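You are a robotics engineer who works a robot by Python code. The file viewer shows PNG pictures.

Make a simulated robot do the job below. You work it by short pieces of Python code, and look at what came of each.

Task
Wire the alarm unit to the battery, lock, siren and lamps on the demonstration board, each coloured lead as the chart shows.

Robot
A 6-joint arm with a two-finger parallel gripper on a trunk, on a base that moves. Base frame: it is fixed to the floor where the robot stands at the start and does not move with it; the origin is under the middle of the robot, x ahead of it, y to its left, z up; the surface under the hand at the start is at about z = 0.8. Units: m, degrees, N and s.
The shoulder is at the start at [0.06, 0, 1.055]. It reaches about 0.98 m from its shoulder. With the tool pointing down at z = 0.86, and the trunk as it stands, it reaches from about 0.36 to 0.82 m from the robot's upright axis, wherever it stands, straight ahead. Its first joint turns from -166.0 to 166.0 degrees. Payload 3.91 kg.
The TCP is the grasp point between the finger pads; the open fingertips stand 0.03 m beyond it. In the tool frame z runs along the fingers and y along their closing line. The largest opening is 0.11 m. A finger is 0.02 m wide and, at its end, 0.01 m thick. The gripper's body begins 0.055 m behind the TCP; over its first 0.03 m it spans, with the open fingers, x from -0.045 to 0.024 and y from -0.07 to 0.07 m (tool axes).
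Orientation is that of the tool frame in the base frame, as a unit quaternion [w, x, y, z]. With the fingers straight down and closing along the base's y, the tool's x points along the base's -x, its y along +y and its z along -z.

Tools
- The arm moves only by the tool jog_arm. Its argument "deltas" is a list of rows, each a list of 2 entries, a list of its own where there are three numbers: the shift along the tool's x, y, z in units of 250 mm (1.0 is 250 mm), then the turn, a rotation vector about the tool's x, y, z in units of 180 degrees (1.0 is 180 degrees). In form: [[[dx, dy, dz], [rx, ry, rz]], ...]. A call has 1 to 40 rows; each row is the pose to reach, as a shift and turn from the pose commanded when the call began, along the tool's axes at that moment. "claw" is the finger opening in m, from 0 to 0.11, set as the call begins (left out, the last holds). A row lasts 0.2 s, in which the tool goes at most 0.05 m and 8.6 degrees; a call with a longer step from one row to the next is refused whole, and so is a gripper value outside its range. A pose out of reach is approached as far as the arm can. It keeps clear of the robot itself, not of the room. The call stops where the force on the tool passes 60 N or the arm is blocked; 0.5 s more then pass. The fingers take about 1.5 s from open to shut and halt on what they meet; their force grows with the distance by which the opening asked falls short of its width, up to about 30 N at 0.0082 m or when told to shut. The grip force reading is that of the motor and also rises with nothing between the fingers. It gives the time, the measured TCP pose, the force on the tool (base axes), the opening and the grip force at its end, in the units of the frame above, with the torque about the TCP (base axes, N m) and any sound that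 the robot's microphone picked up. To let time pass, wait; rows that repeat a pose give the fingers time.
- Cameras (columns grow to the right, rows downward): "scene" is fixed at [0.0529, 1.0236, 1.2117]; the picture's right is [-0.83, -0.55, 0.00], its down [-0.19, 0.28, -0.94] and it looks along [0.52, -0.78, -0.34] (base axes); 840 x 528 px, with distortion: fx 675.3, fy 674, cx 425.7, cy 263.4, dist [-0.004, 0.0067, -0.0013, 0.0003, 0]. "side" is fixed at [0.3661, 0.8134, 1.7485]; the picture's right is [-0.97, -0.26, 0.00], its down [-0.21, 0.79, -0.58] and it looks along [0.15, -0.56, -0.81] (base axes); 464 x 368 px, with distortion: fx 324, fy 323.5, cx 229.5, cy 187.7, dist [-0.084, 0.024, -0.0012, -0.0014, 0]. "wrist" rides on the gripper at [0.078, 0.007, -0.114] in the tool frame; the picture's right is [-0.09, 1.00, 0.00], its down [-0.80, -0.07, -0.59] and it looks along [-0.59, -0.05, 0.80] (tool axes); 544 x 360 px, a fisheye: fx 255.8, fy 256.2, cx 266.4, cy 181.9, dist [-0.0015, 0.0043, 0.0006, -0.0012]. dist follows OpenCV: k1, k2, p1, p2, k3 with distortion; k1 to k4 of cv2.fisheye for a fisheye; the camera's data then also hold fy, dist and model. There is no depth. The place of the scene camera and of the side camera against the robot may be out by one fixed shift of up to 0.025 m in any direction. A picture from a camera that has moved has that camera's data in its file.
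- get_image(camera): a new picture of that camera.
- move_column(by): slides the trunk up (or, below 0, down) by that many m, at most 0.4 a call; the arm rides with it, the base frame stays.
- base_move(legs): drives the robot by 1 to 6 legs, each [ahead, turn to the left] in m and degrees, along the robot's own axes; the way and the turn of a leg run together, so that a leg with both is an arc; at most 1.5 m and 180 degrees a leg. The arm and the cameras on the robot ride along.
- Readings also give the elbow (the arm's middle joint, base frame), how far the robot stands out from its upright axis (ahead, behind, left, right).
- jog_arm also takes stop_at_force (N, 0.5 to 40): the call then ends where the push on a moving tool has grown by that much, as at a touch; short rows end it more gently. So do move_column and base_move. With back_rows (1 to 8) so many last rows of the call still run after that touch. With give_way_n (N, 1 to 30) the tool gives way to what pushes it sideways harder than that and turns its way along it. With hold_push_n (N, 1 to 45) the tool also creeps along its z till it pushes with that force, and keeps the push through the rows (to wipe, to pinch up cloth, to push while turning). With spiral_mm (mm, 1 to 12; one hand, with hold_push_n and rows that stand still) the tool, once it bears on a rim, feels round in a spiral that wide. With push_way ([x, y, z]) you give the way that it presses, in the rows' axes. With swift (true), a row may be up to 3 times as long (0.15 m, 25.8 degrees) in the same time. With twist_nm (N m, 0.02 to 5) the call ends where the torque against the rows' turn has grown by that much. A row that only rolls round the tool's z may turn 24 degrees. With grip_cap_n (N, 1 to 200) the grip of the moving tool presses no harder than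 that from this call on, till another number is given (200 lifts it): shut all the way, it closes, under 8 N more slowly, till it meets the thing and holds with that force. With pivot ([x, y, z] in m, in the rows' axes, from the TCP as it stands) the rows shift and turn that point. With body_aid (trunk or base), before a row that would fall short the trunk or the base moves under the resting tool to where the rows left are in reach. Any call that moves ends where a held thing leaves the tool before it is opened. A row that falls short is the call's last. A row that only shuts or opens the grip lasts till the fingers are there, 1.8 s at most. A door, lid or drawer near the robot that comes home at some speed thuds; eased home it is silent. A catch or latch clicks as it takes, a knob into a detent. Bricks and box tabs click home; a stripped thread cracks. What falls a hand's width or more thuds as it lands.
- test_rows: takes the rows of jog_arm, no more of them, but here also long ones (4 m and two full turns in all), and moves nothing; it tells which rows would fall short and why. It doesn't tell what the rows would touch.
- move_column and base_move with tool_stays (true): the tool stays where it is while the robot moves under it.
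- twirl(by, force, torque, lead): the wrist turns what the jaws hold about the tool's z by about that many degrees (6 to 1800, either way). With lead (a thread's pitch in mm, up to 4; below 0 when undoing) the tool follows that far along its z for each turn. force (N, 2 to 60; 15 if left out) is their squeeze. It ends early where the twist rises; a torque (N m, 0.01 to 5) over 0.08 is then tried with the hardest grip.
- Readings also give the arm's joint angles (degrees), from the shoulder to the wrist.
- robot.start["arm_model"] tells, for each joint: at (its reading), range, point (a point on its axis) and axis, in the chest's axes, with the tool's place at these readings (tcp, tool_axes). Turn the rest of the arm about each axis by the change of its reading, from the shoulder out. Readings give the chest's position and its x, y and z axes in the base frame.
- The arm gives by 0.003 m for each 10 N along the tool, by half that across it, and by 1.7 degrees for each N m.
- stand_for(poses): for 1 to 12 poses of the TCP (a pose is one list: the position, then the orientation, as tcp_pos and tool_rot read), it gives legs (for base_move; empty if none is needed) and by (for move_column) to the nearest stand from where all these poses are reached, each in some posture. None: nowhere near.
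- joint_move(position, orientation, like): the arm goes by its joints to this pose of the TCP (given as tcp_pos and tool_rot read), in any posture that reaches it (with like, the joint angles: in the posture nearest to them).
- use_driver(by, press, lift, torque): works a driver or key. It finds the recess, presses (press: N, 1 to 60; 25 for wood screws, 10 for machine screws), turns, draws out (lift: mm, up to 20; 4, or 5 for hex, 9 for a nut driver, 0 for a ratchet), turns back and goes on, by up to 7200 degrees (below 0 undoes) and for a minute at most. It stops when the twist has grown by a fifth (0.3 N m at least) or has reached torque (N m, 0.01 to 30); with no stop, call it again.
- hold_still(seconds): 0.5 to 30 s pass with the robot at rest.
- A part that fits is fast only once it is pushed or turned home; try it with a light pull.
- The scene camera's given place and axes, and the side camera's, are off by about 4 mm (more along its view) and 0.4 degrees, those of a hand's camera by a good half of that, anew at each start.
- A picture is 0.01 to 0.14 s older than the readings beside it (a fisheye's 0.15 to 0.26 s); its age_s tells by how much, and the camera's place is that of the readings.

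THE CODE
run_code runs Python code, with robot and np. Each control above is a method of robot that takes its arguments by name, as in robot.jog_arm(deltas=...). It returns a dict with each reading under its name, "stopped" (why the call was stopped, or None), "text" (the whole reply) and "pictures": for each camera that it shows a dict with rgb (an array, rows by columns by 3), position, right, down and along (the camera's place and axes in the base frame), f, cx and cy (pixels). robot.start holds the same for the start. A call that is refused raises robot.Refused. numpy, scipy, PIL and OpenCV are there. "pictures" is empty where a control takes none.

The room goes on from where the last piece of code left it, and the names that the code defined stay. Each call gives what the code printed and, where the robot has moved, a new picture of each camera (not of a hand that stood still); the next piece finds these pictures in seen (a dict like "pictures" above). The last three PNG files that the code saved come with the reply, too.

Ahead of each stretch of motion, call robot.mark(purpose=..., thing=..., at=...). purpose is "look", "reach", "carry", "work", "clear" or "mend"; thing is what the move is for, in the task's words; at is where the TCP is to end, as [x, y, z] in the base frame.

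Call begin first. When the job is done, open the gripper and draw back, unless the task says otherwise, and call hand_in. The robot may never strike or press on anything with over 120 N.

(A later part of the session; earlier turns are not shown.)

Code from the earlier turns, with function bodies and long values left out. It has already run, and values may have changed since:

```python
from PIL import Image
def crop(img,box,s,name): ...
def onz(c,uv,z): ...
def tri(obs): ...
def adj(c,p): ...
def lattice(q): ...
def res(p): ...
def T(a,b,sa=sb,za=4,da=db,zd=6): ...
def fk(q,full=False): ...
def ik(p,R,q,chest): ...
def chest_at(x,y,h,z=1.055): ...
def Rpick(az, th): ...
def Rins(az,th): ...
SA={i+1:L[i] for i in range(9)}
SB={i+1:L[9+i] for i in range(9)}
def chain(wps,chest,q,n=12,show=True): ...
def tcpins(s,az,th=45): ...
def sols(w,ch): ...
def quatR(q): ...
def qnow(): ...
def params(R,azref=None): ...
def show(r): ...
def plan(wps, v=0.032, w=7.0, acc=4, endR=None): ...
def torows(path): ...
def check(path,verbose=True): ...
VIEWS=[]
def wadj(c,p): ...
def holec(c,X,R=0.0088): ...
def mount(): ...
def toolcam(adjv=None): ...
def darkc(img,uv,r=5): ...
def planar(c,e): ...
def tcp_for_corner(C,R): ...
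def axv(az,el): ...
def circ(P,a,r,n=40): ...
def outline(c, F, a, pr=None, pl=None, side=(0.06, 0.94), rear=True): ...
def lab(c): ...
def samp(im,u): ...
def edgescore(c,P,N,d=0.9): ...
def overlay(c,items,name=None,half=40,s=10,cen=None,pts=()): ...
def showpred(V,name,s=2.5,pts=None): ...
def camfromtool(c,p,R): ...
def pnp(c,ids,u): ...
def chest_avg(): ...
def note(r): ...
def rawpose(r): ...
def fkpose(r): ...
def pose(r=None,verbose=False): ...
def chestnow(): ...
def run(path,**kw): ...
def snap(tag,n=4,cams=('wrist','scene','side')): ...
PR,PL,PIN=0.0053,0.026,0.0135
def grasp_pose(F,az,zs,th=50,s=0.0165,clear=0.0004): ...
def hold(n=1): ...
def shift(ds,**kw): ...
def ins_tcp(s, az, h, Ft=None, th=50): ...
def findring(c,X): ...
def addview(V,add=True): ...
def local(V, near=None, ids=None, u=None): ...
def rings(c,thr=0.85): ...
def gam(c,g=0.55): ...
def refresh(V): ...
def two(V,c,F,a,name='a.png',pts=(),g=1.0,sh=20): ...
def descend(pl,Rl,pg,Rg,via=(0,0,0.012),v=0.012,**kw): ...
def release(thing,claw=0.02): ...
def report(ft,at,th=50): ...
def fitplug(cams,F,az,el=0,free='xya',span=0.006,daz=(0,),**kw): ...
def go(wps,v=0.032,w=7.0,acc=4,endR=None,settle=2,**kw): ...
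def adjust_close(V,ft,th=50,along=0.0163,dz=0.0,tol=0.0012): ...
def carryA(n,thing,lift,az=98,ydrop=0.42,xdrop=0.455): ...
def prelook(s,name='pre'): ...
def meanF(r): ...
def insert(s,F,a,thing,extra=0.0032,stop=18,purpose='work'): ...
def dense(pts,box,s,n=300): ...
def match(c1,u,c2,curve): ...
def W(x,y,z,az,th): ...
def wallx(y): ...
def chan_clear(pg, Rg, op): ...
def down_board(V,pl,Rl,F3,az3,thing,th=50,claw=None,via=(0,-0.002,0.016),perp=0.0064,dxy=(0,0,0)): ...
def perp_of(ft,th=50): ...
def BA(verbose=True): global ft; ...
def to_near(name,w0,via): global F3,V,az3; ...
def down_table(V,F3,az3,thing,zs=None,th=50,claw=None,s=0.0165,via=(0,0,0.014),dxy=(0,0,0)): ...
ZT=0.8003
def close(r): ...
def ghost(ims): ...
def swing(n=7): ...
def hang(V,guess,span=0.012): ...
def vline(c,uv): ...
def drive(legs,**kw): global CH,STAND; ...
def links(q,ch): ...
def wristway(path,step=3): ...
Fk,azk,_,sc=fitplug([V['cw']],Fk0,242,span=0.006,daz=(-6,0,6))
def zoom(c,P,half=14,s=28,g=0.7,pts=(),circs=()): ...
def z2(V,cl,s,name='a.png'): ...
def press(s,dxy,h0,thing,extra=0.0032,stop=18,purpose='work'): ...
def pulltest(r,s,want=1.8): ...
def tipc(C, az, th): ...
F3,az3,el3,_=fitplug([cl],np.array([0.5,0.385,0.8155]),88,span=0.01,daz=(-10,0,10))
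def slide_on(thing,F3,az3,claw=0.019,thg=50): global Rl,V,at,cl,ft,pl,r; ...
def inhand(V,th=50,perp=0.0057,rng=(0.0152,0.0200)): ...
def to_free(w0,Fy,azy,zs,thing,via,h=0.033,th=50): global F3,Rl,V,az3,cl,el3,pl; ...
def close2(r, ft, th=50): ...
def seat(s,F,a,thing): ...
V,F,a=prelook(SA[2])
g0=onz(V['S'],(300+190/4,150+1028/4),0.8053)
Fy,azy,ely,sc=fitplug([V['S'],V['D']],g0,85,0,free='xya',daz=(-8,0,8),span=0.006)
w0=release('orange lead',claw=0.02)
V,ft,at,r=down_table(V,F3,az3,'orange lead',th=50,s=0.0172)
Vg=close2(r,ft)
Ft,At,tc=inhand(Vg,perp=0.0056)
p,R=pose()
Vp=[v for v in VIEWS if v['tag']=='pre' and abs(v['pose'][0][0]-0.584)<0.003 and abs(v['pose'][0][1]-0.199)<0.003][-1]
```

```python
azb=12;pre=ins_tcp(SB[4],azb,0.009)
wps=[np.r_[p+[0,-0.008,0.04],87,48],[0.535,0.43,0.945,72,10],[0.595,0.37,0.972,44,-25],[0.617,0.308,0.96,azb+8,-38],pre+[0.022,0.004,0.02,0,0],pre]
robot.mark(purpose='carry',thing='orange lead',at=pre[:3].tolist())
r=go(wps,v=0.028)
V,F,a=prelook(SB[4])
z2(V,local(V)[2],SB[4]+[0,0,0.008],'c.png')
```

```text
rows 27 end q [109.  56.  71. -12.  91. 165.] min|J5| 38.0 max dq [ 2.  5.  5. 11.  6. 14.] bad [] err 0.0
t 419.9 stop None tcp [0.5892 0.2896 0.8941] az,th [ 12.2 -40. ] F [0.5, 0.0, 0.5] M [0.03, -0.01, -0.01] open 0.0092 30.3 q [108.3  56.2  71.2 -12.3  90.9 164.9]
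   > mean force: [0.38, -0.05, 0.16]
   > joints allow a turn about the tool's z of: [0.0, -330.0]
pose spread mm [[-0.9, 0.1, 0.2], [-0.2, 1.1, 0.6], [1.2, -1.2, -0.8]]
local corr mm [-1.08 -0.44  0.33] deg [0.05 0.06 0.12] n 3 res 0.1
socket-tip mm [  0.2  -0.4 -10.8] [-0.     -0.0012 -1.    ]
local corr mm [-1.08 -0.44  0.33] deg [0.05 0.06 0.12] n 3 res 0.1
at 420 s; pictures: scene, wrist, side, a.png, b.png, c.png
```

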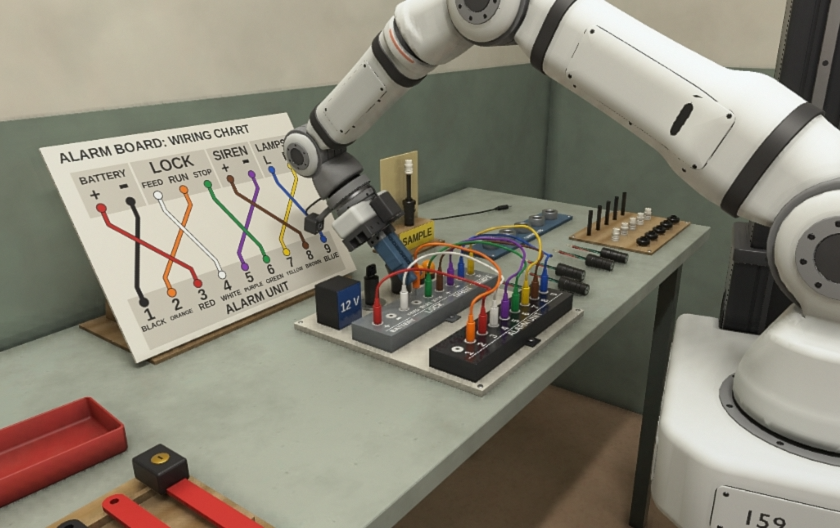

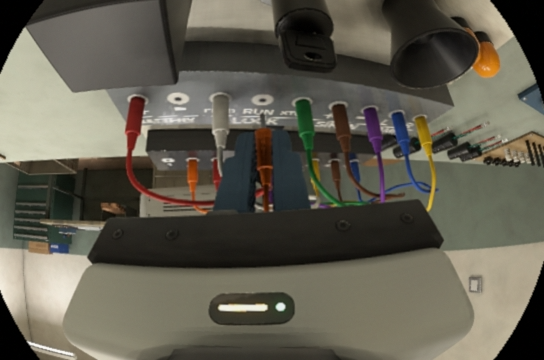

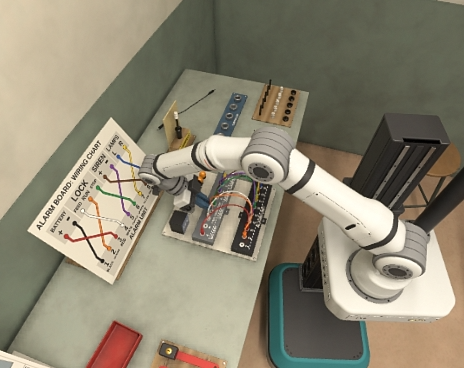

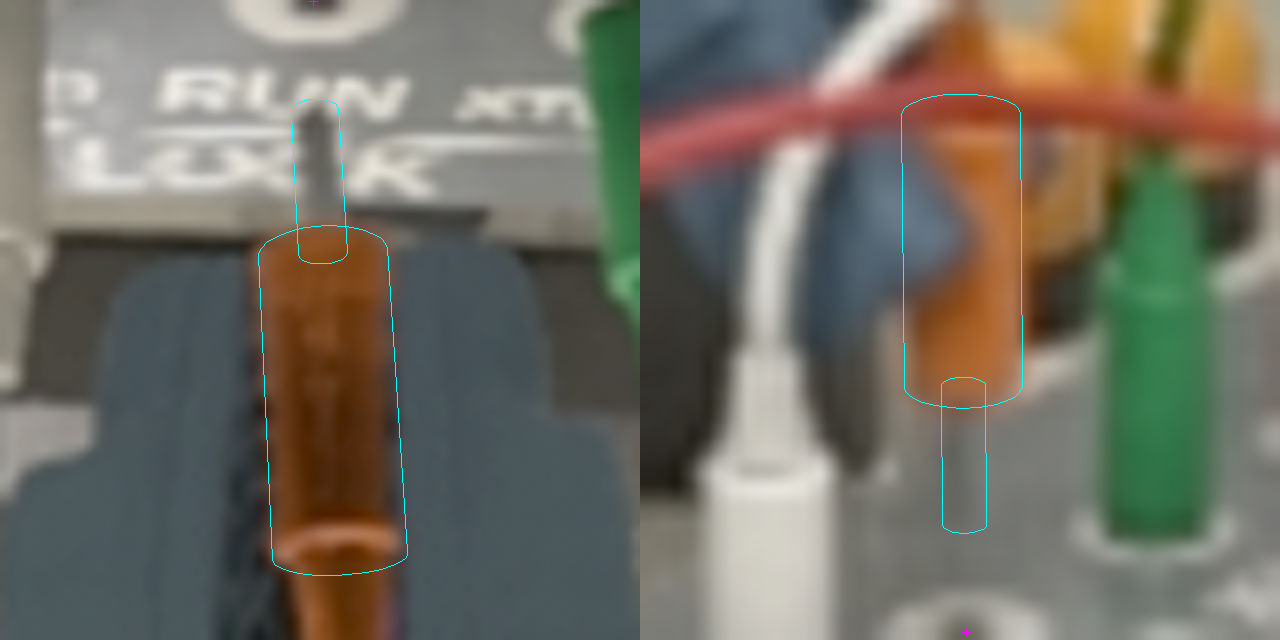

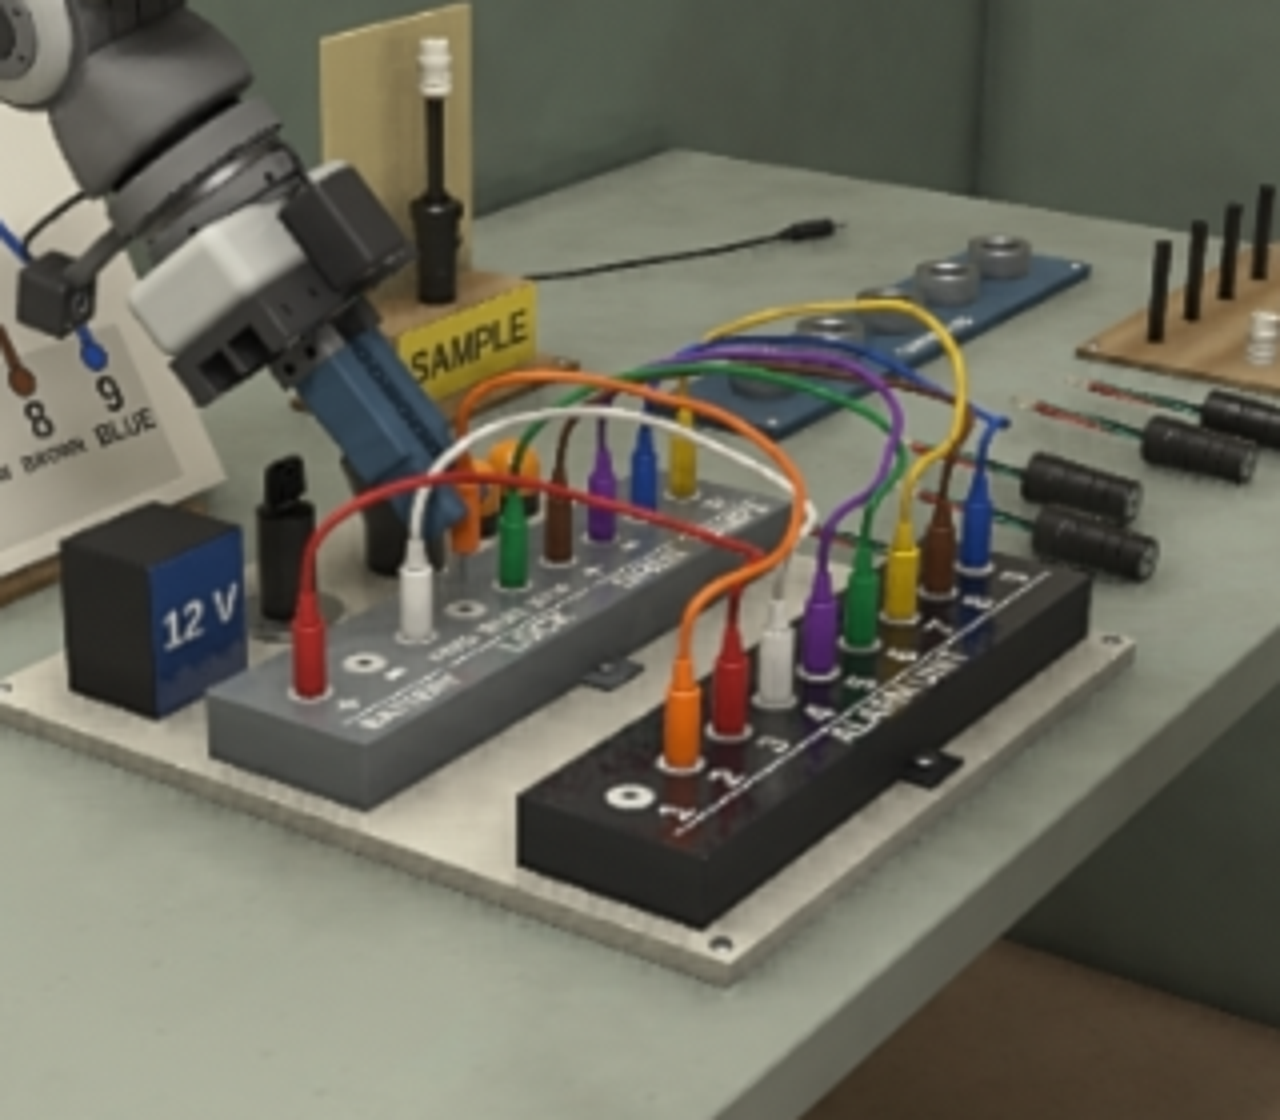

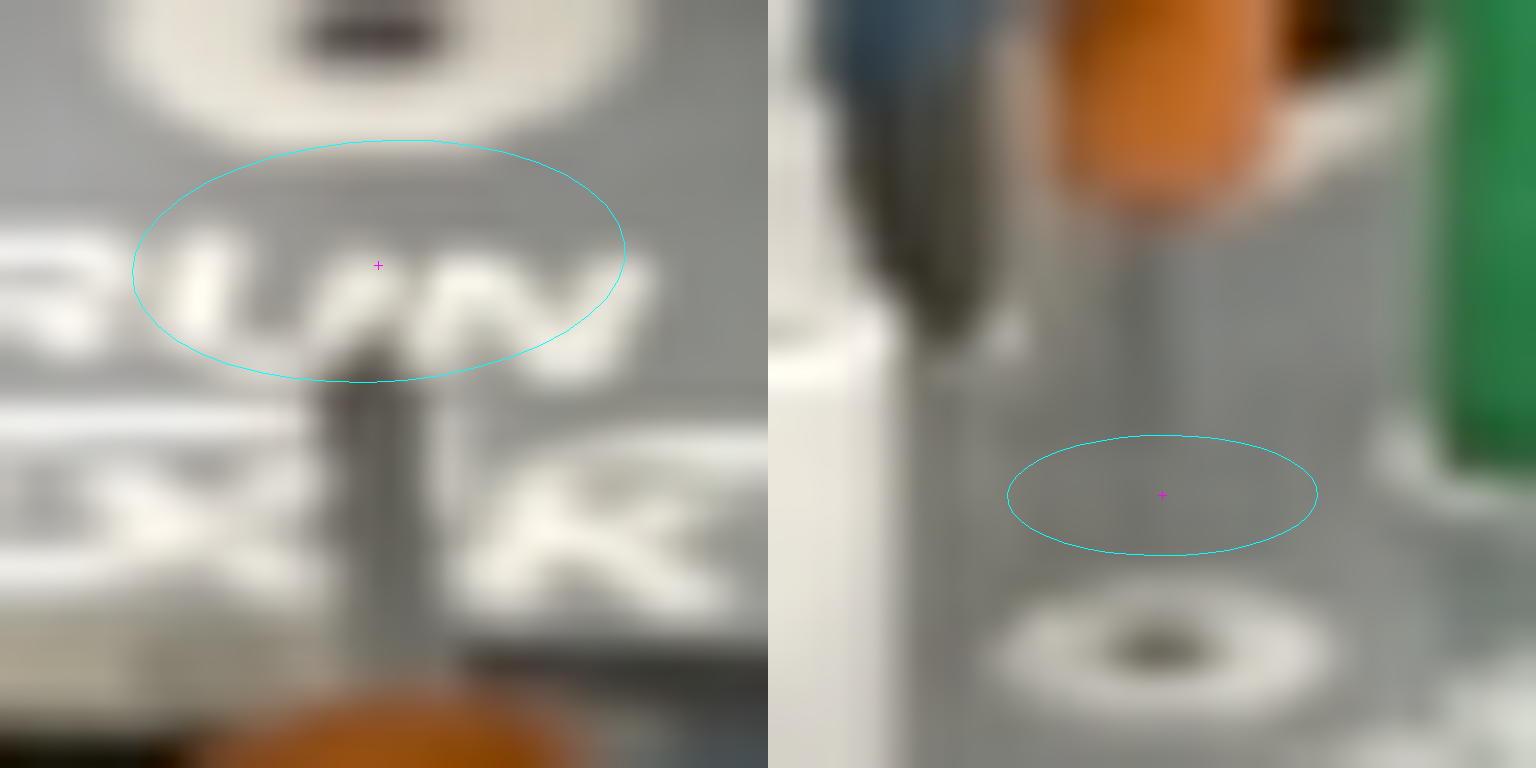

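```python
def local_safe(V):
    try: return local(V)
    except Exception as e: print('no rings');return V['pose'][0],V['pose'][1],V['cw']
def insert(s,F,a,thing,extra=0.0032,stop=18,purpose='work'):
    tip=F+a*PIN;d=s-tip;h0=-d[2];d=d+np.r_[-a[:2]*0.003,0]
    p=pose()[0];robot.mark(purpose=purpose,thing=thing,at=(p+[d[0],d[1],-h0-PIN]).tolist())
    zs=[h0*0.25,h0*0.55]+list(np.linspace(h0-0.001,h0+PIN+extra,7));zs+=[zs[-1]]*2
    ds=[[d[0]*(.7 if i==0 else 1),d[1]*(.7 if i==0 else 1),-z] for i,z in enumerate(zs)]
    r=shift(ds,stop_at_force=stop)
    V=snap('home',cams=('wrist','scene'));pl,Rl,cl=local_safe(V);F=pl+Rl@Ft
    print('face-socket mm',np.round((F-s)*1000,1));two(V,cl,F,Rl@At,pts=[s],g=0.65)
    return r,V
r=seat(SB[4],F,a,'orange lead')
```

```text
t 422.3 stop None tcp [0.5889 0.2886 0.8694] az,th [ 12.2 -40.5] F [-1.6, 0.3, 14.6] M [-0.04, 0.32, -0.02] open 0.0092 30.1 q [108.3  59.   70.2 -12.5  89.7 165.2]
   > mean force: [-2.18, 0.09, 13.97]
   > joints allow a turn about the tool's z of: [0.0, -330.0]
   > heard: snap
pose spread mm [[-0.7, 0.3, 0.1], [1.2, 1.3, -0.6], [-0.6, -1.5, 0.5]]
no rings
face-socket mm [ 0.2 -0.2 -0.6]
t 423.4 stop None tcp [0.5884 0.2886 0.8701] az,th [ 12.2 -39.9] F [-1.1, 0.2, -3.0] M [0.02, -0.04, 0.02] open 0.0092 30.0 q [108.4  58.4  71.  -12.4  88.9 165.2]
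   > mean force: [-0.29, 0.29, -2.1]
   > joints allow a turn about the tool's z of: [0.0, -330.0]
pose spread mm [[-0.5, 0.2, -0.4], [0.6, 0.8, 0.0], [-0.1, -0.9, 0.3]]
no rings
at 423 s; pictures: scene, wrist, side, a.png
```

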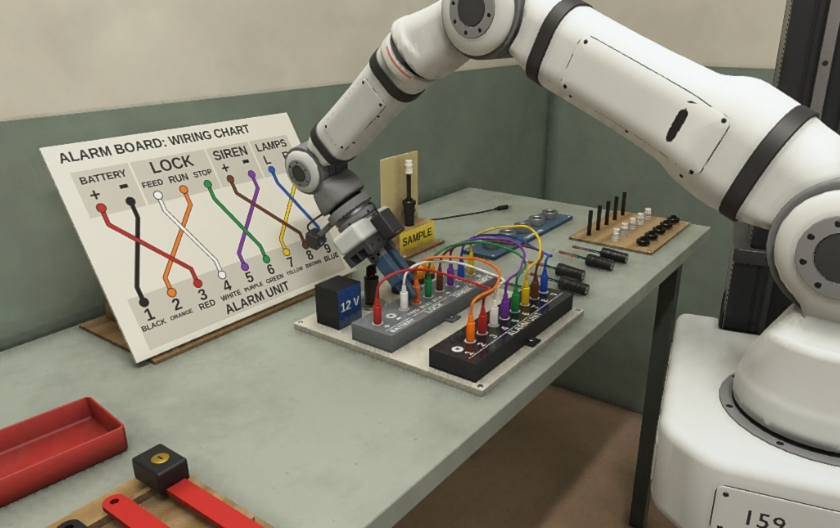

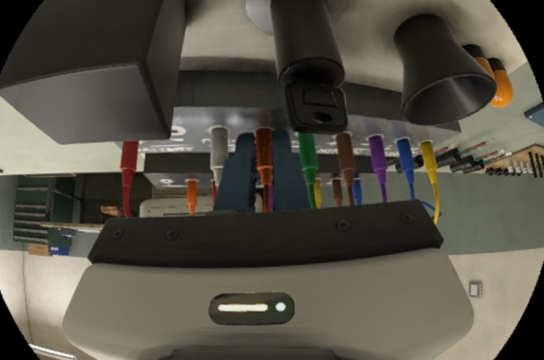

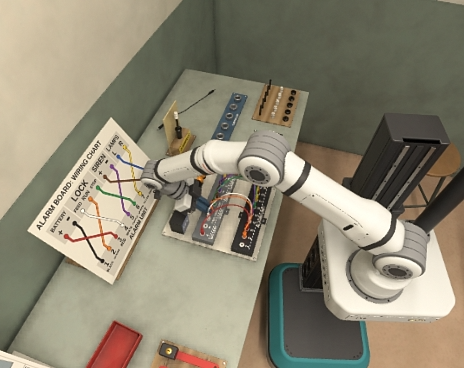

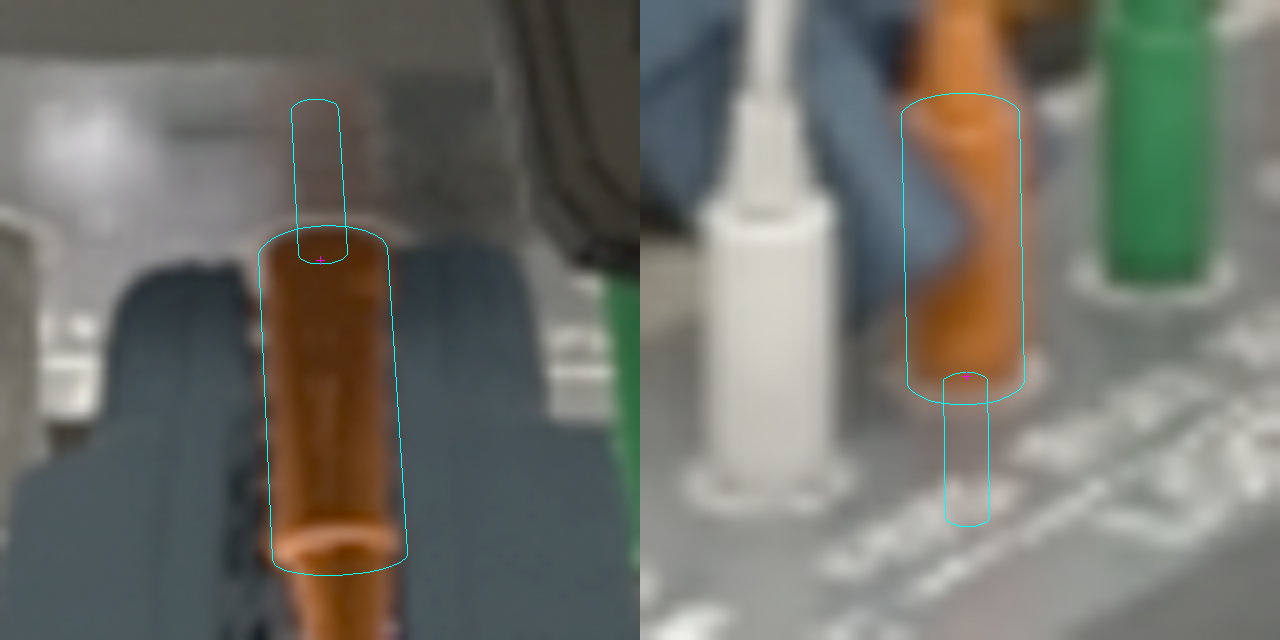

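```python
w0=release('orange lead',claw=0.017)
pg,Rg=grasp_pose(Fk,azk,ZT);print(pg)
wps=[w0,[0.622,0.285,0.975,45,-24],[0.605,0.215,1.05,115,0]]
path=plan(wps);print(check(path));wristway(path,4)
robot.mark(purpose='reach',thing='black lead',at=pg.tolist())
r=go(wps)
V=snap('before reverse')
crop(V['scene']['rgb'],(300,150,620,430),4,'b.png')
print(r['robot x, y, heading'],r['text'])
```

```text
t 424.4 stop None tcp [0.5885 0.2885 0.87  ] az,th [ 12.2 -39.9] F [-0.9, -0.2, 0.6] M [0.01, -0.02, 0.0] open 0.0171 0.1 q [108.4  58.4  71.  -12.4  88.9 165.2]
   > joints allow a turn about the tool's z of: [0.0, -330.0]
[ 0.7658 -0.3286  0.8276]
rows 22 end q [120.  30.  86.   0.  64.  46.] min|J5| 60.0 max dq [1. 4. 4. 3. 4. 9.] bad [] err 0.0
True
0 tcp [0.592 0.289 0.874] wrist [0.721 0.317 1.032] maxx 0.766 body maxx 0.739 elbow [0.41 0.36 1.23] q [108.  58.  70. -12.  90. 165.]
4 tcp [0.621 0.293 0.942] wrist [0.724 0.334 1.115] maxx 0.771 body maxx 0.757 elbow [0.39 0.37 1.27] q [107.  52.  69. -14.  89. 157.]
8 tcp [0.622 0.285 0.976] wrist [0.68  0.344 1.163] maxx 0.73 body maxx 0.719 elbow [0.35 0.37 1.33] q [106.  42.  80. -19.  75. 137.]
12 tcp [0.62  0.269 1.008] wrist [0.638 0.318 1.207] maxx 0.684 body maxx 0.696 elbow [0.31 0.37 1.37] q [109.  34.  87. -16.  63. 111.]
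16 tcp [0.613 0.244 1.035] wrist [0.612 0.268 1.239] maxx 0.666 body maxx 0.676 elbow [0.28 0.35 1.38] q [115.  30.  89.  -7.  60.  77.]
20 tcp [0.606 0.217 1.049] wrist [0.605 0.218 1.254] maxx 0.665 body maxx 0.678 elbow [0.27 0.33 1.38] q [120.  30.  86.  -0.  64.  48.]
21 tcp [0.605 0.215 1.05 ] wrist [0.605 0.215 1.255] maxx 0.665 body maxx 0.678 elbow [0.27 0.33 1.38] q [120.  30.  86.   0.  64.  46.]
rows 24 end q [120.  30.  86.   0.  64.  46.] min|J5| 60.0 max dq [1. 4. 4. 3. 4. 9.] bad [] err 0.0
t 429.3 stop None tcp [0.6066 0.2154 1.0494] az,th [115.1  -0.1] F [-0.1, -0.1, -0.5] M [0.01, 0.03, -0.01] open 0.0171 0.1 q [119.6  30.3  85.4  -0.2  64.4  46.6]
   > mean force: [0.13, 0.19, 0.19]
   > joints allow a turn about the tool's z of: [120.0, -220.0]
pose spread mm [[-0.4, 0.1, -0.4], [-0.3, 1.2, 1.0], [0.6, -1.3, -0.6]]
[0.0624, 0.3423, 100.9] time_s: 429.3
tcp_pos: [0.6062, 0.2155, 1.049]
tool_rot: [0.0, 0.537, 0.843, -0.002]
contact_force: [-0.1, -0.1, -0.5]
mean force: [0.13, 0.19, 0.19]
wrist_torque: [0.01, 0.03, -0.01]
opening: 0.0171
finger_force: 0.1
joint angles: [119.6, 30.3, 0.0, 85.4, -0.2, 64.4, 46.6]
elbow: [0.2722, 0.3284, 1.3804]
joints allow a turn about the tool's z of: [120.0, -220.0]
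trunk travel left (down, up): [-0.48, 0.13]
robot x, y, heading: [0.0624, 0.3423, 100.9]
stands out: [0.26, 0.282, 0.263, 0.568]
chest position: [0.064, 0.3414, 1.0556]
chest axes: [[-0.1946, 0.9809, 0.0002], [-0.9809, -0.1946, 0.0001], [0.0001, -0.0002, 1.0]]
at 429 s; pictures: scene, wrist, side, b.png
```

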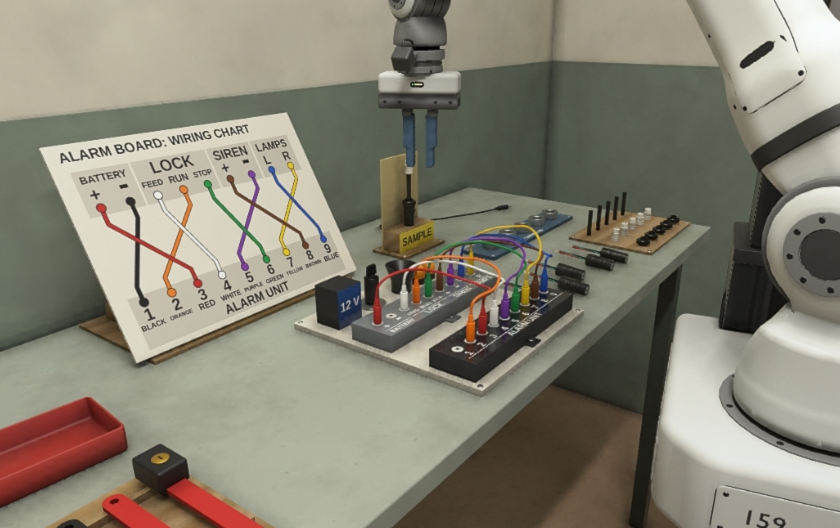

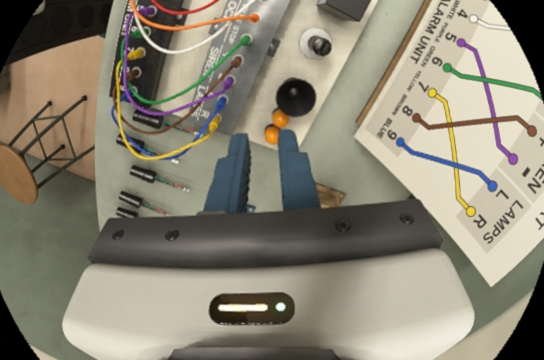

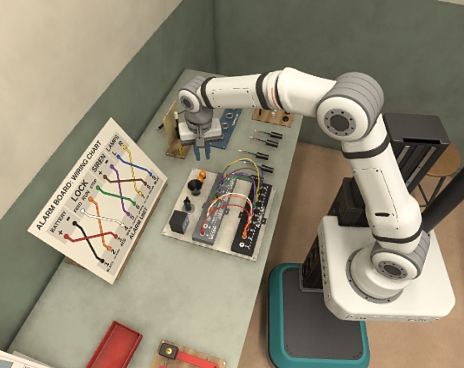

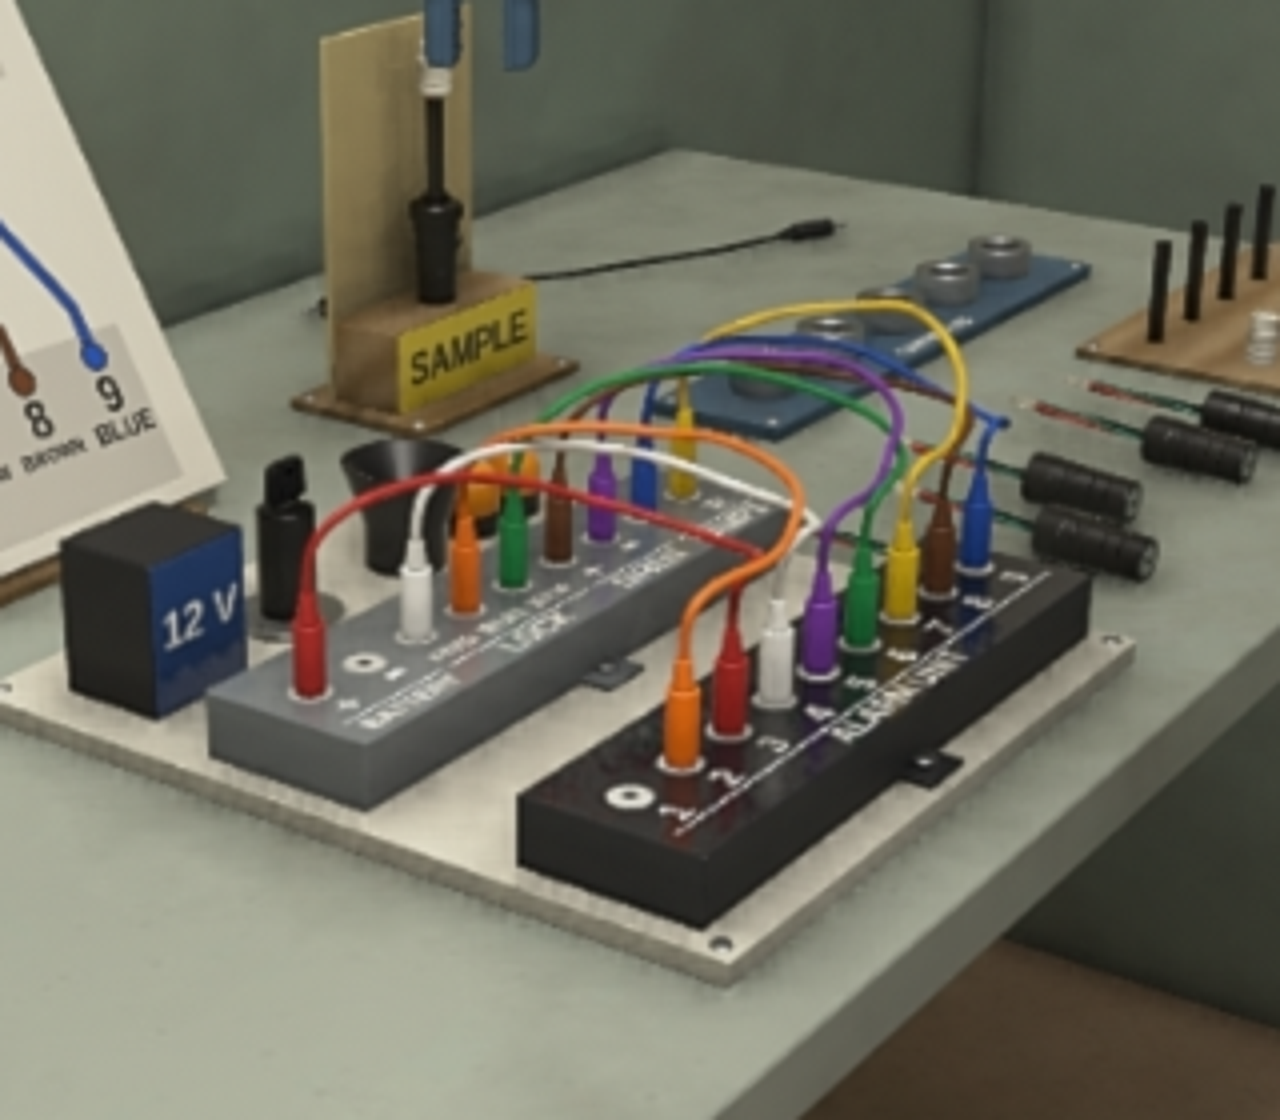

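```python
r=drive([[-0.40,0]])
V=snap('fetch2')
Fk2,azk2,_,sc=fitplug([V['S'],V['D']],Fk,azk,span=0.003);print(Fk,azk,Fk2,azk2)
pg,Rg=grasp_pose(Fk,azk,ZT)
wps=[[0.725,-0.275,0.995,180,12],[0.758,-0.315,0.915,234,37],np.r_[pg-axv(azk,0)*0.008+[0,0,0.035],azk,50]]
path=plan(wps);print(check(path));wristway(path,4)
print([np.round(q) for q in sols(np.r_[pg,azk,50],chestnow())])
```

```text
t 432.5 stop None tcp [ 0.6871 -0.1784  1.0495] az,th [115.6   0. ] F [-0.7, -0.7, 0.3] M [0.0, -0.01, -0.03] open 0.0171 0.2 q [119.7  30.3  85.5  -0.2  64.4  46.7]
[0.1435, -0.0553, 102.2] [0.1433, -0.059, 1.0543]
pose spread mm [[0.1, 0.7, 0.3], [-1.0, -1.0, -0.8], [0.9, 0.3, 0.5]]
[ 0.7519 -0.3586  0.8053] 245.1564460688036 [ 0.7527 -0.3588  0.8053] 245.16857252835172
rows 25 end q [116.  71.  50. -50.  78. -60.] min|J5| 64.0 max dq [1. 2. 3. 5. 2. 7.] bad [] err 0.0
True
0 tcp [ 0.688 -0.181  1.049] wrist [ 0.689 -0.181  1.254] maxx 0.748 body maxx 0.762 elbow [ 0.36 -0.07  1.38] q [120.  31.  85.  -0.  65.  45.]
4 tcp [ 0.7   -0.219  1.034] wrist [ 0.708 -0.224  1.239] maxx 0.77 body maxx 0.778 elbow [ 0.38 -0.1   1.36] q [123.  36.  78.   1.  68.  20.]
8 tcp [ 0.715 -0.256  1.012] wrist [ 0.742 -0.264  1.215] maxx 0.805 body maxx 0.789 elbow [ 0.41 -0.12  1.31] q [125.  44.  67.  -1.  76.  -7.]
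12 tcp [ 0.73  -0.283  0.986] wrist [ 0.781 -0.275  1.184] maxx 0.842 body maxx 0.809 elbow [ 0.45 -0.13  1.26] q [125.  53.  55.  -8.  84. -30.]
16 tcp [ 0.743 -0.301  0.957] wrist [ 0.814 -0.256  1.144] maxx 0.871 body maxx 0.848 elbow [ 0.47 -0.13  1.22] q [122.  60.  48. -19.  87. -50.]
20 tcp [ 0.758 -0.315  0.914] wrist [ 0.831 -0.214  1.076] maxx 0.876 body maxx 0.867 elbow [ 0.49 -0.11  1.19] q [119.  65.  49. -36.  82. -61.]
24 tcp [ 0.769 -0.321  0.863] wrist [ 0.835 -0.179  0.994] maxx 0.891 body maxx 0.871 elbow [ 0.51 -0.1   1.15] q [116.  71.  50. -50.  78. -60.]
[array([117.,  74.,  49., -51.,  76., -58.]), array([117.,  74.,  49., 129., -76., 122.])]
at 432 s; pictures: scene, wrist, side
```

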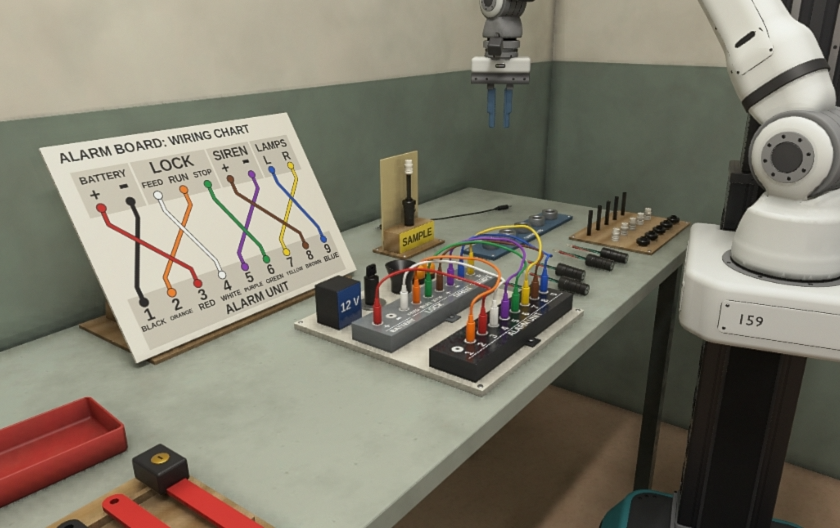

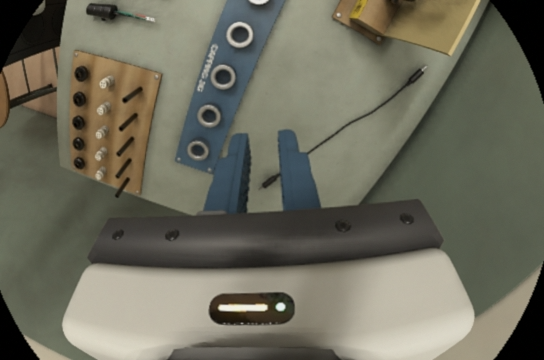

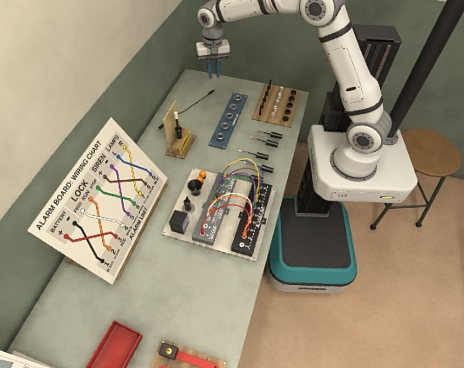

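```python
robot.mark(purpose='reach',thing='black lead',at=pg.tolist())
r=go(wps,claw=0.021)
V=snap('pre black')
F3,az3,_,sc=fitplug([V['cw']],np.array(Fk),azk,span=0.008,daz=(-4,0,4));print(F3,az3,sc)
two(V,V['cw'],F3,axv(az3,0),g=0.7)
```

```text
rows 27 end q [116.  71.  50. -50.  78. -60.] min|J5| 64.0 max dq [1. 2. 3. 5. 2. 7.] bad [] err 0.0
t 437.9 stop None tcp [ 0.769  -0.3214  0.8639] az,th [245.3  49.9] F [0.6, -0.5, 0.0] M [0.03, -0.02, -0.02] open 0.0213 0.1 q [116.2  70.4  50.6 -50.4  77.7 -59.6]
   > mean force: [0.12, 0.21, 0.17]
   > joints allow a turn about the tool's z of: [230.0, -110.0]
pose spread mm [[0.8, -0.1, 0.7], [0.0, 0.1, -0.8], [-0.8, -0.1, 0.1]]
[ 0.7516 -0.3592  0.8053] 244.60086952489124 15.180397
at 438 s; pictures: scene, wrist, side, a.png
```

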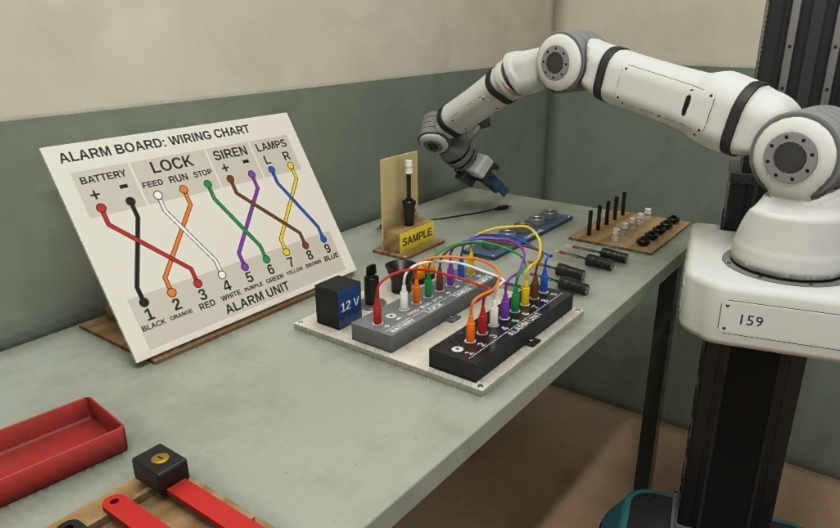

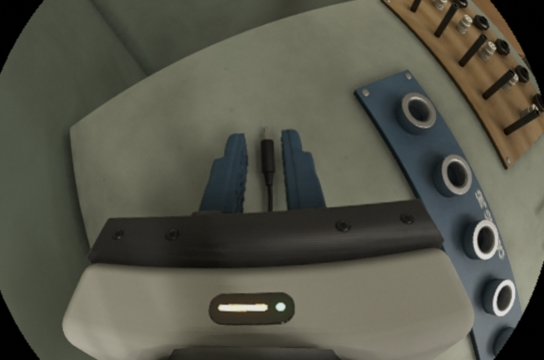

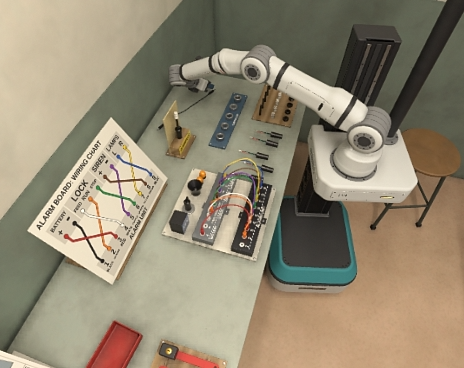

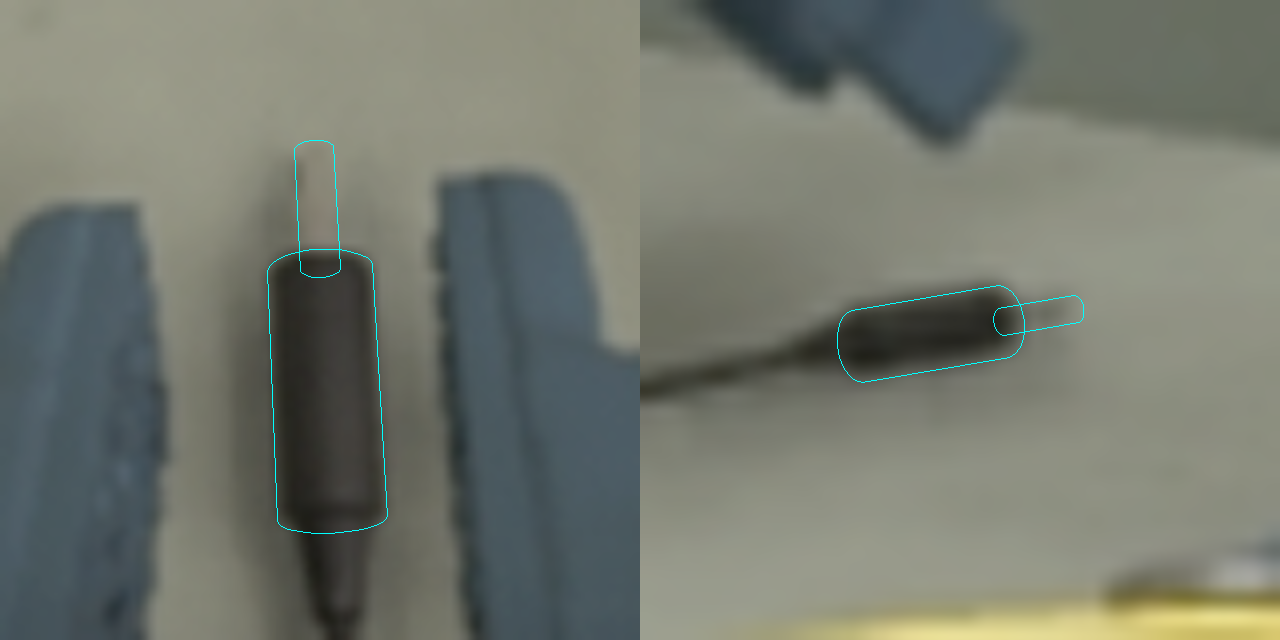

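```python
V,ft,at,r=down_table(V,F3,az3,'black lead',th=50,s=0.017)
assert abs(ft[1])<0.002 and perp_of(ft)>0.003
Vg=close2(r,ft);Ft,At,tc=inhand(Vg,perp=0.0056);overlay(gam(tc,0.7),[(Ft,At)],'b.png')
p,R=pose();print(p)
wps=[np.r_[p+[0.001,0.005,0.04],245,48],[0.785,-0.265,0.97,240,34],[0.78,-0.21,1.07,220,20],[0.71,-0.12,1.18,176,3],[0.575,0.05,1.255,112,-14]]
path=plan(wps,v=0.028,acc=5);print(check(path));wristway(path,4)
```

```text
t 439.6 stop None tcp [ 0.7671 -0.3279  0.827 ] az,th [244.7  49.8] F [0.4, 1.3, 1.7] M [0.01, 0.03, -0.02] open 0.0213 0.9 q [116.8  74.1  48.7 -50.7  76.4 -58.1]
   > mean force: [0.1, -0.2, -0.2]
   > joints allow a turn about the tool's z of: [230.0, -110.0]
pose spread mm [[0.2, 0.0, 0.1], [-0.4, 0.2, -0.1], [0.3, -0.2, 0.0]]
in tool [ 0.0049 -0.0002  0.0395] [ 0.6452 -0.008   0.764 ] along 16.8 perp 5.3
target [ 0.766  -0.3289  0.8272] got [ 0.7671 -0.3279  0.827 ]
t 440.4 stop None tcp [ 0.7673 -0.328   0.8269] az,th [244.7  50.3] F [1.0, -0.4, 1.3] M [-0.06, -0.02, -0.01] open 0.0098 30.1 q [116.7  74.5  48.2 -51.   76.9 -58.3]
   > mean force: [0.25, -0.09, 0.88]
   > joints allow a turn about the tool's z of: [230.0, -110.0]
pose spread mm [[0.3, 0.2, 0.1], [-0.4, 0.6, -0.8], [0.1, -0.8, 0.7]]
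in tool [ 0.0051 -0.0004  0.0393] [0.6428 0.     0.766 ] along 16.8 perp 5.6
[ 0.7673 -0.328   0.8269]
rows 32 end q [ 89.   4.  92. -14.  82.  82.] min|J5| 77.0 max dq [ 3.  4.  5.  4.  4. 10.] bad [] err 0.0
True
0 tcp [ 0.767 -0.328  0.831] wrist [ 0.834 -0.185  0.962] maxx 0.891 body maxx 0.87 elbow [ 0.51 -0.1   1.13] q [117.  74.  48. -51.  77. -59.]
4 tcp [ 0.774 -0.308  0.905] wrist [ 0.836 -0.18   1.053] maxx 0.887 body maxx 0.875 elbow [ 0.5  -0.09  1.19] q [116.  66.  51. -44.  78. -63.]
8 tcp [ 0.785 -0.254  0.991] wrist [ 0.842 -0.164  1.167] maxx 0.891 body maxx 0.887 elbow [ 0.48 -0.08  1.23] q [115.  59.  46. -29.  87. -66.]
12 tcp [ 0.779 -0.204  1.079] wrist [ 0.831 -0.164  1.274] maxx 0.886 body maxx 0.877 elbow [ 0.47 -0.08  1.26] q [115.  54.  39. -14.  99. -51.]
16 tcp [ 0.743 -0.156  1.145] wrist [ 0.774 -0.149  1.348] maxx 0.83 body maxx 0.817 elbow [ 0.41 -0.06  1.33] q [115.  40.  53.  -4.  94. -27.]
20 tcp [ 0.697 -0.104  1.191] wrist [ 0.7   -0.105  1.396] maxx 0.755 body maxx 0.755 elbow [ 0.33 -0.04  1.4 ] q [112.  26.  71.   0.  85.   0.]
24 tcp [ 0.648 -0.042  1.227] wrist [ 0.63  -0.029  1.43 ] maxx 0.678 body maxx 0.715 elbow [ 0.26 -0.01  1.44] q [105.  13.  84.  -3.  78.  33.]
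28 tcp [0.595 0.026 1.25 ] wrist [0.573 0.063 1.451] maxx 0.626 body maxx 0.663 elbow [0.2  0.01 1.45] q [ 94.   5.  90. -12.  80.  69.]
31 tcp [0.575 0.05  1.255] wrist [0.556 0.096 1.454] maxx 0.613 body maxx 0.642 elbow [0.19 0.02 1.45] q [ 89.   4.  92. -14.  82.  82.]
at 440 s; pictures: scene, wrist, side, c.png, b.png
```

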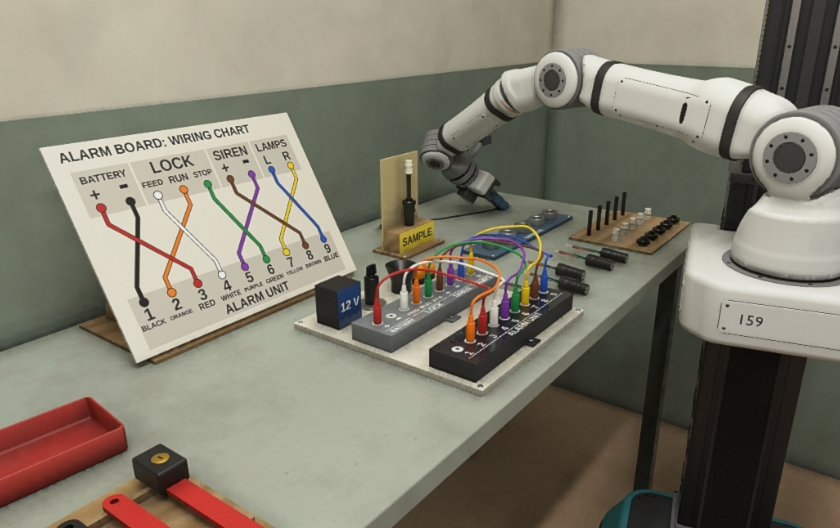

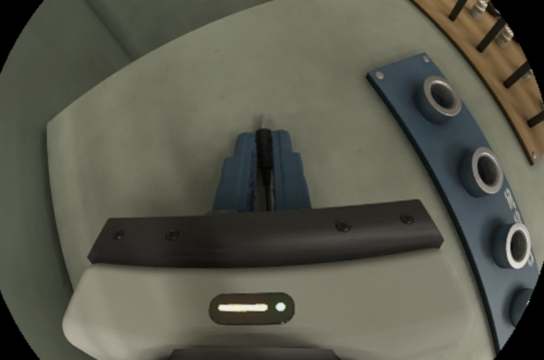

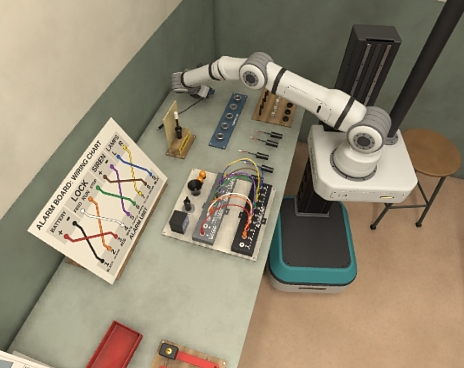

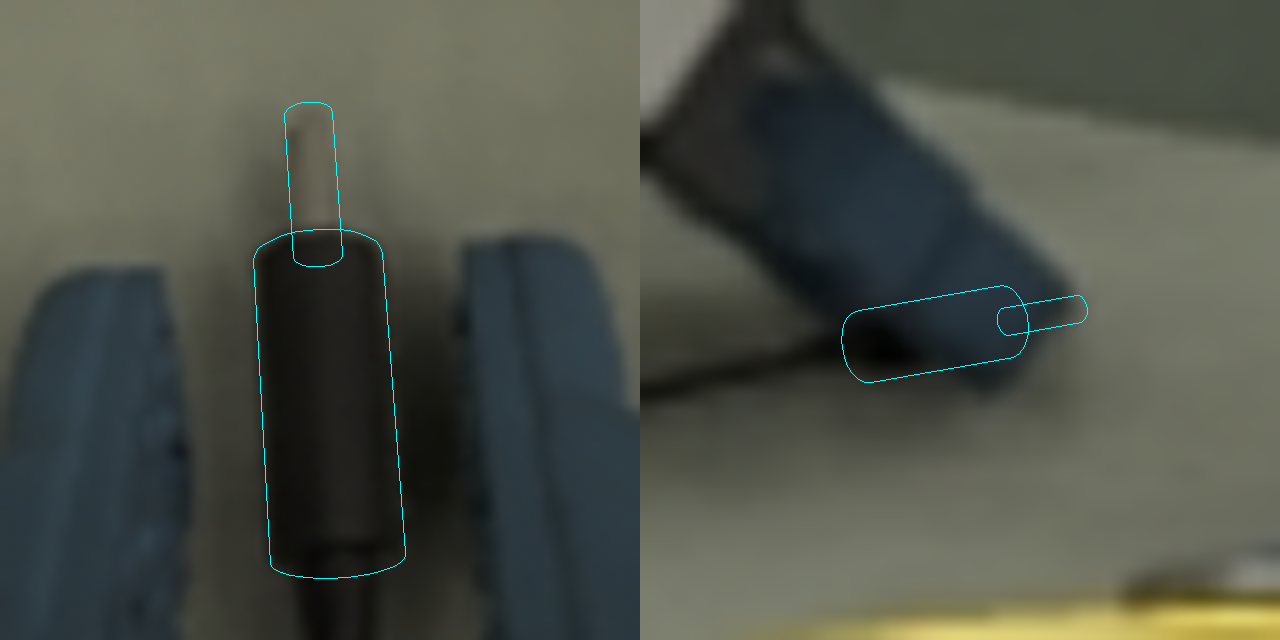

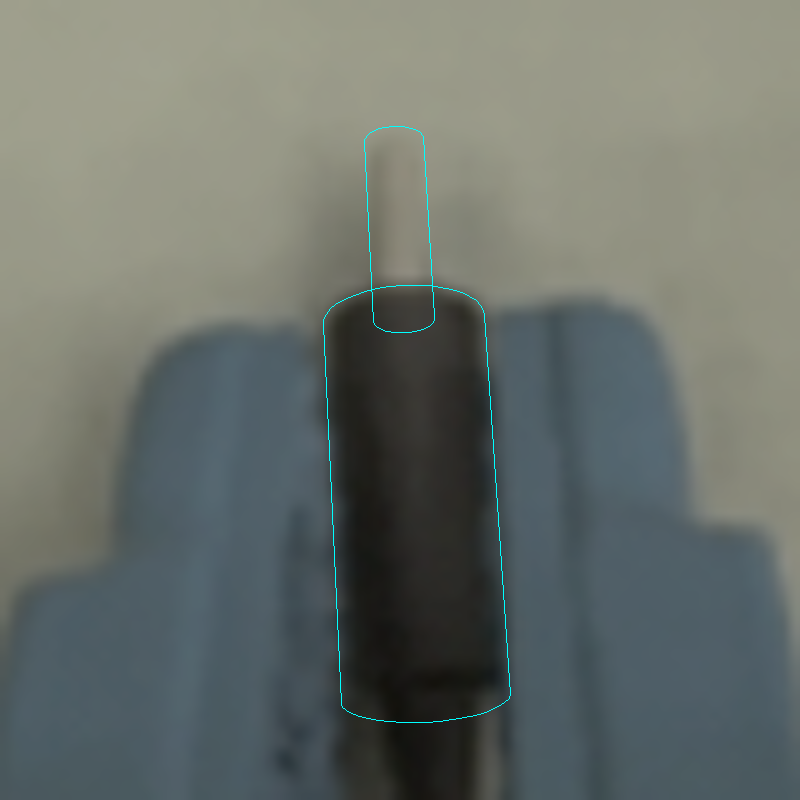

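```python
print(wps)
print(pose())
```

```text
[array([  0.7683,  -0.323 ,   0.8669, 245.    ,  48.    ]), [0.785, -0.265, 0.97, 240, 34], [0.78, -0.21, 1.07, 220, 20], [0.71, -0.12, 1.18, 176, 3], [0.575, 0.05, 1.255, 112, -14]]
(array([ 0.7673, -0.328 ,  0.8269]), array([[-0.2714, -0.9044, -0.3292],
       [-0.578 ,  0.4267, -0.6956],
       [ 0.7696,  0.0015, -0.6386]]))
at 440 s; pictures: none, as the robot has not moved
```

```python
robot.mark(purpose='carry',thing='black lead',at=[0.575,0.05,1.255])
r=go(wps,v=0.028,acc=5)
print(r['text'][:600])
V=snap('black hang')
Fh=hang(V,V['pose'][0]+[0.025,-0.063,-0.265])
crop(V['scene']['rgb'],(200,0,840,528),2,'a.png')
```

```text
rows 34 end q [ 89.   4.  92. -14.  82.  82.] min|J5| 77.0 max dq [ 3.  4.  5.  4.  4. 10.] bad [] err 0.0
t 447.3 stop None tcp [0.5739 0.0504 1.2555] az,th [111.7 -13.6] F [1.1, -0.1, 0.2] M [0.02, 0.0, 0.02] open 0.0098 29.6 q [ 89.3   3.5  91.9 -13.6  82.4  82.4]
   > mean force: [-0.31, 0.03, -0.19]
   > joints allow a turn about the tool's z of: [90.0, -250.0]
time_s: 447.3
tcp_pos: [0.5741, 0.0508, 1.2555]
tool_rot: [0.099, 0.557, 0.822, -0.066]
contact_force: [1.1, -0.1, 0.2]
mean force: [-0.31, 0.03, -0.19]
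wrist_torque: [0.02, 0.0, 0.02]
opening: 0.0098
finger_force: 29.6
joint angles: [89.3, 3.5, 0.0, 91.9, -13.6, 82.4, 82.4]
elbow: [0.191, 0.0138, 1.4514]
joints allow a turn about the tool's z of: [90.0, -250.0]
trunk travel left (down, up): [-0.48, 0.13]
robot x, y, heading: [0.1435, -0.0553, 102.2]
stands out: [0.26, 0.26, 0.263, 0.5]
chest position: [0.1437, -0.0566, 1.0544]
chest axes: [[-0.2059, 0.9786, 0.0], [-0.9786, -0.2059, 0.0], [0.0
pose spread mm [[0.2, 0.4, 0.0], [-0.4, 0.8, -0.3], [0.2, -1.1, 0.3]]
hanging face [ 0.5946 -0.0024  0.9911] rel [ 0.0207 -0.0529 -0.2644]
at 448 s; pictures: scene, wrist, side, b.png, a.png
```

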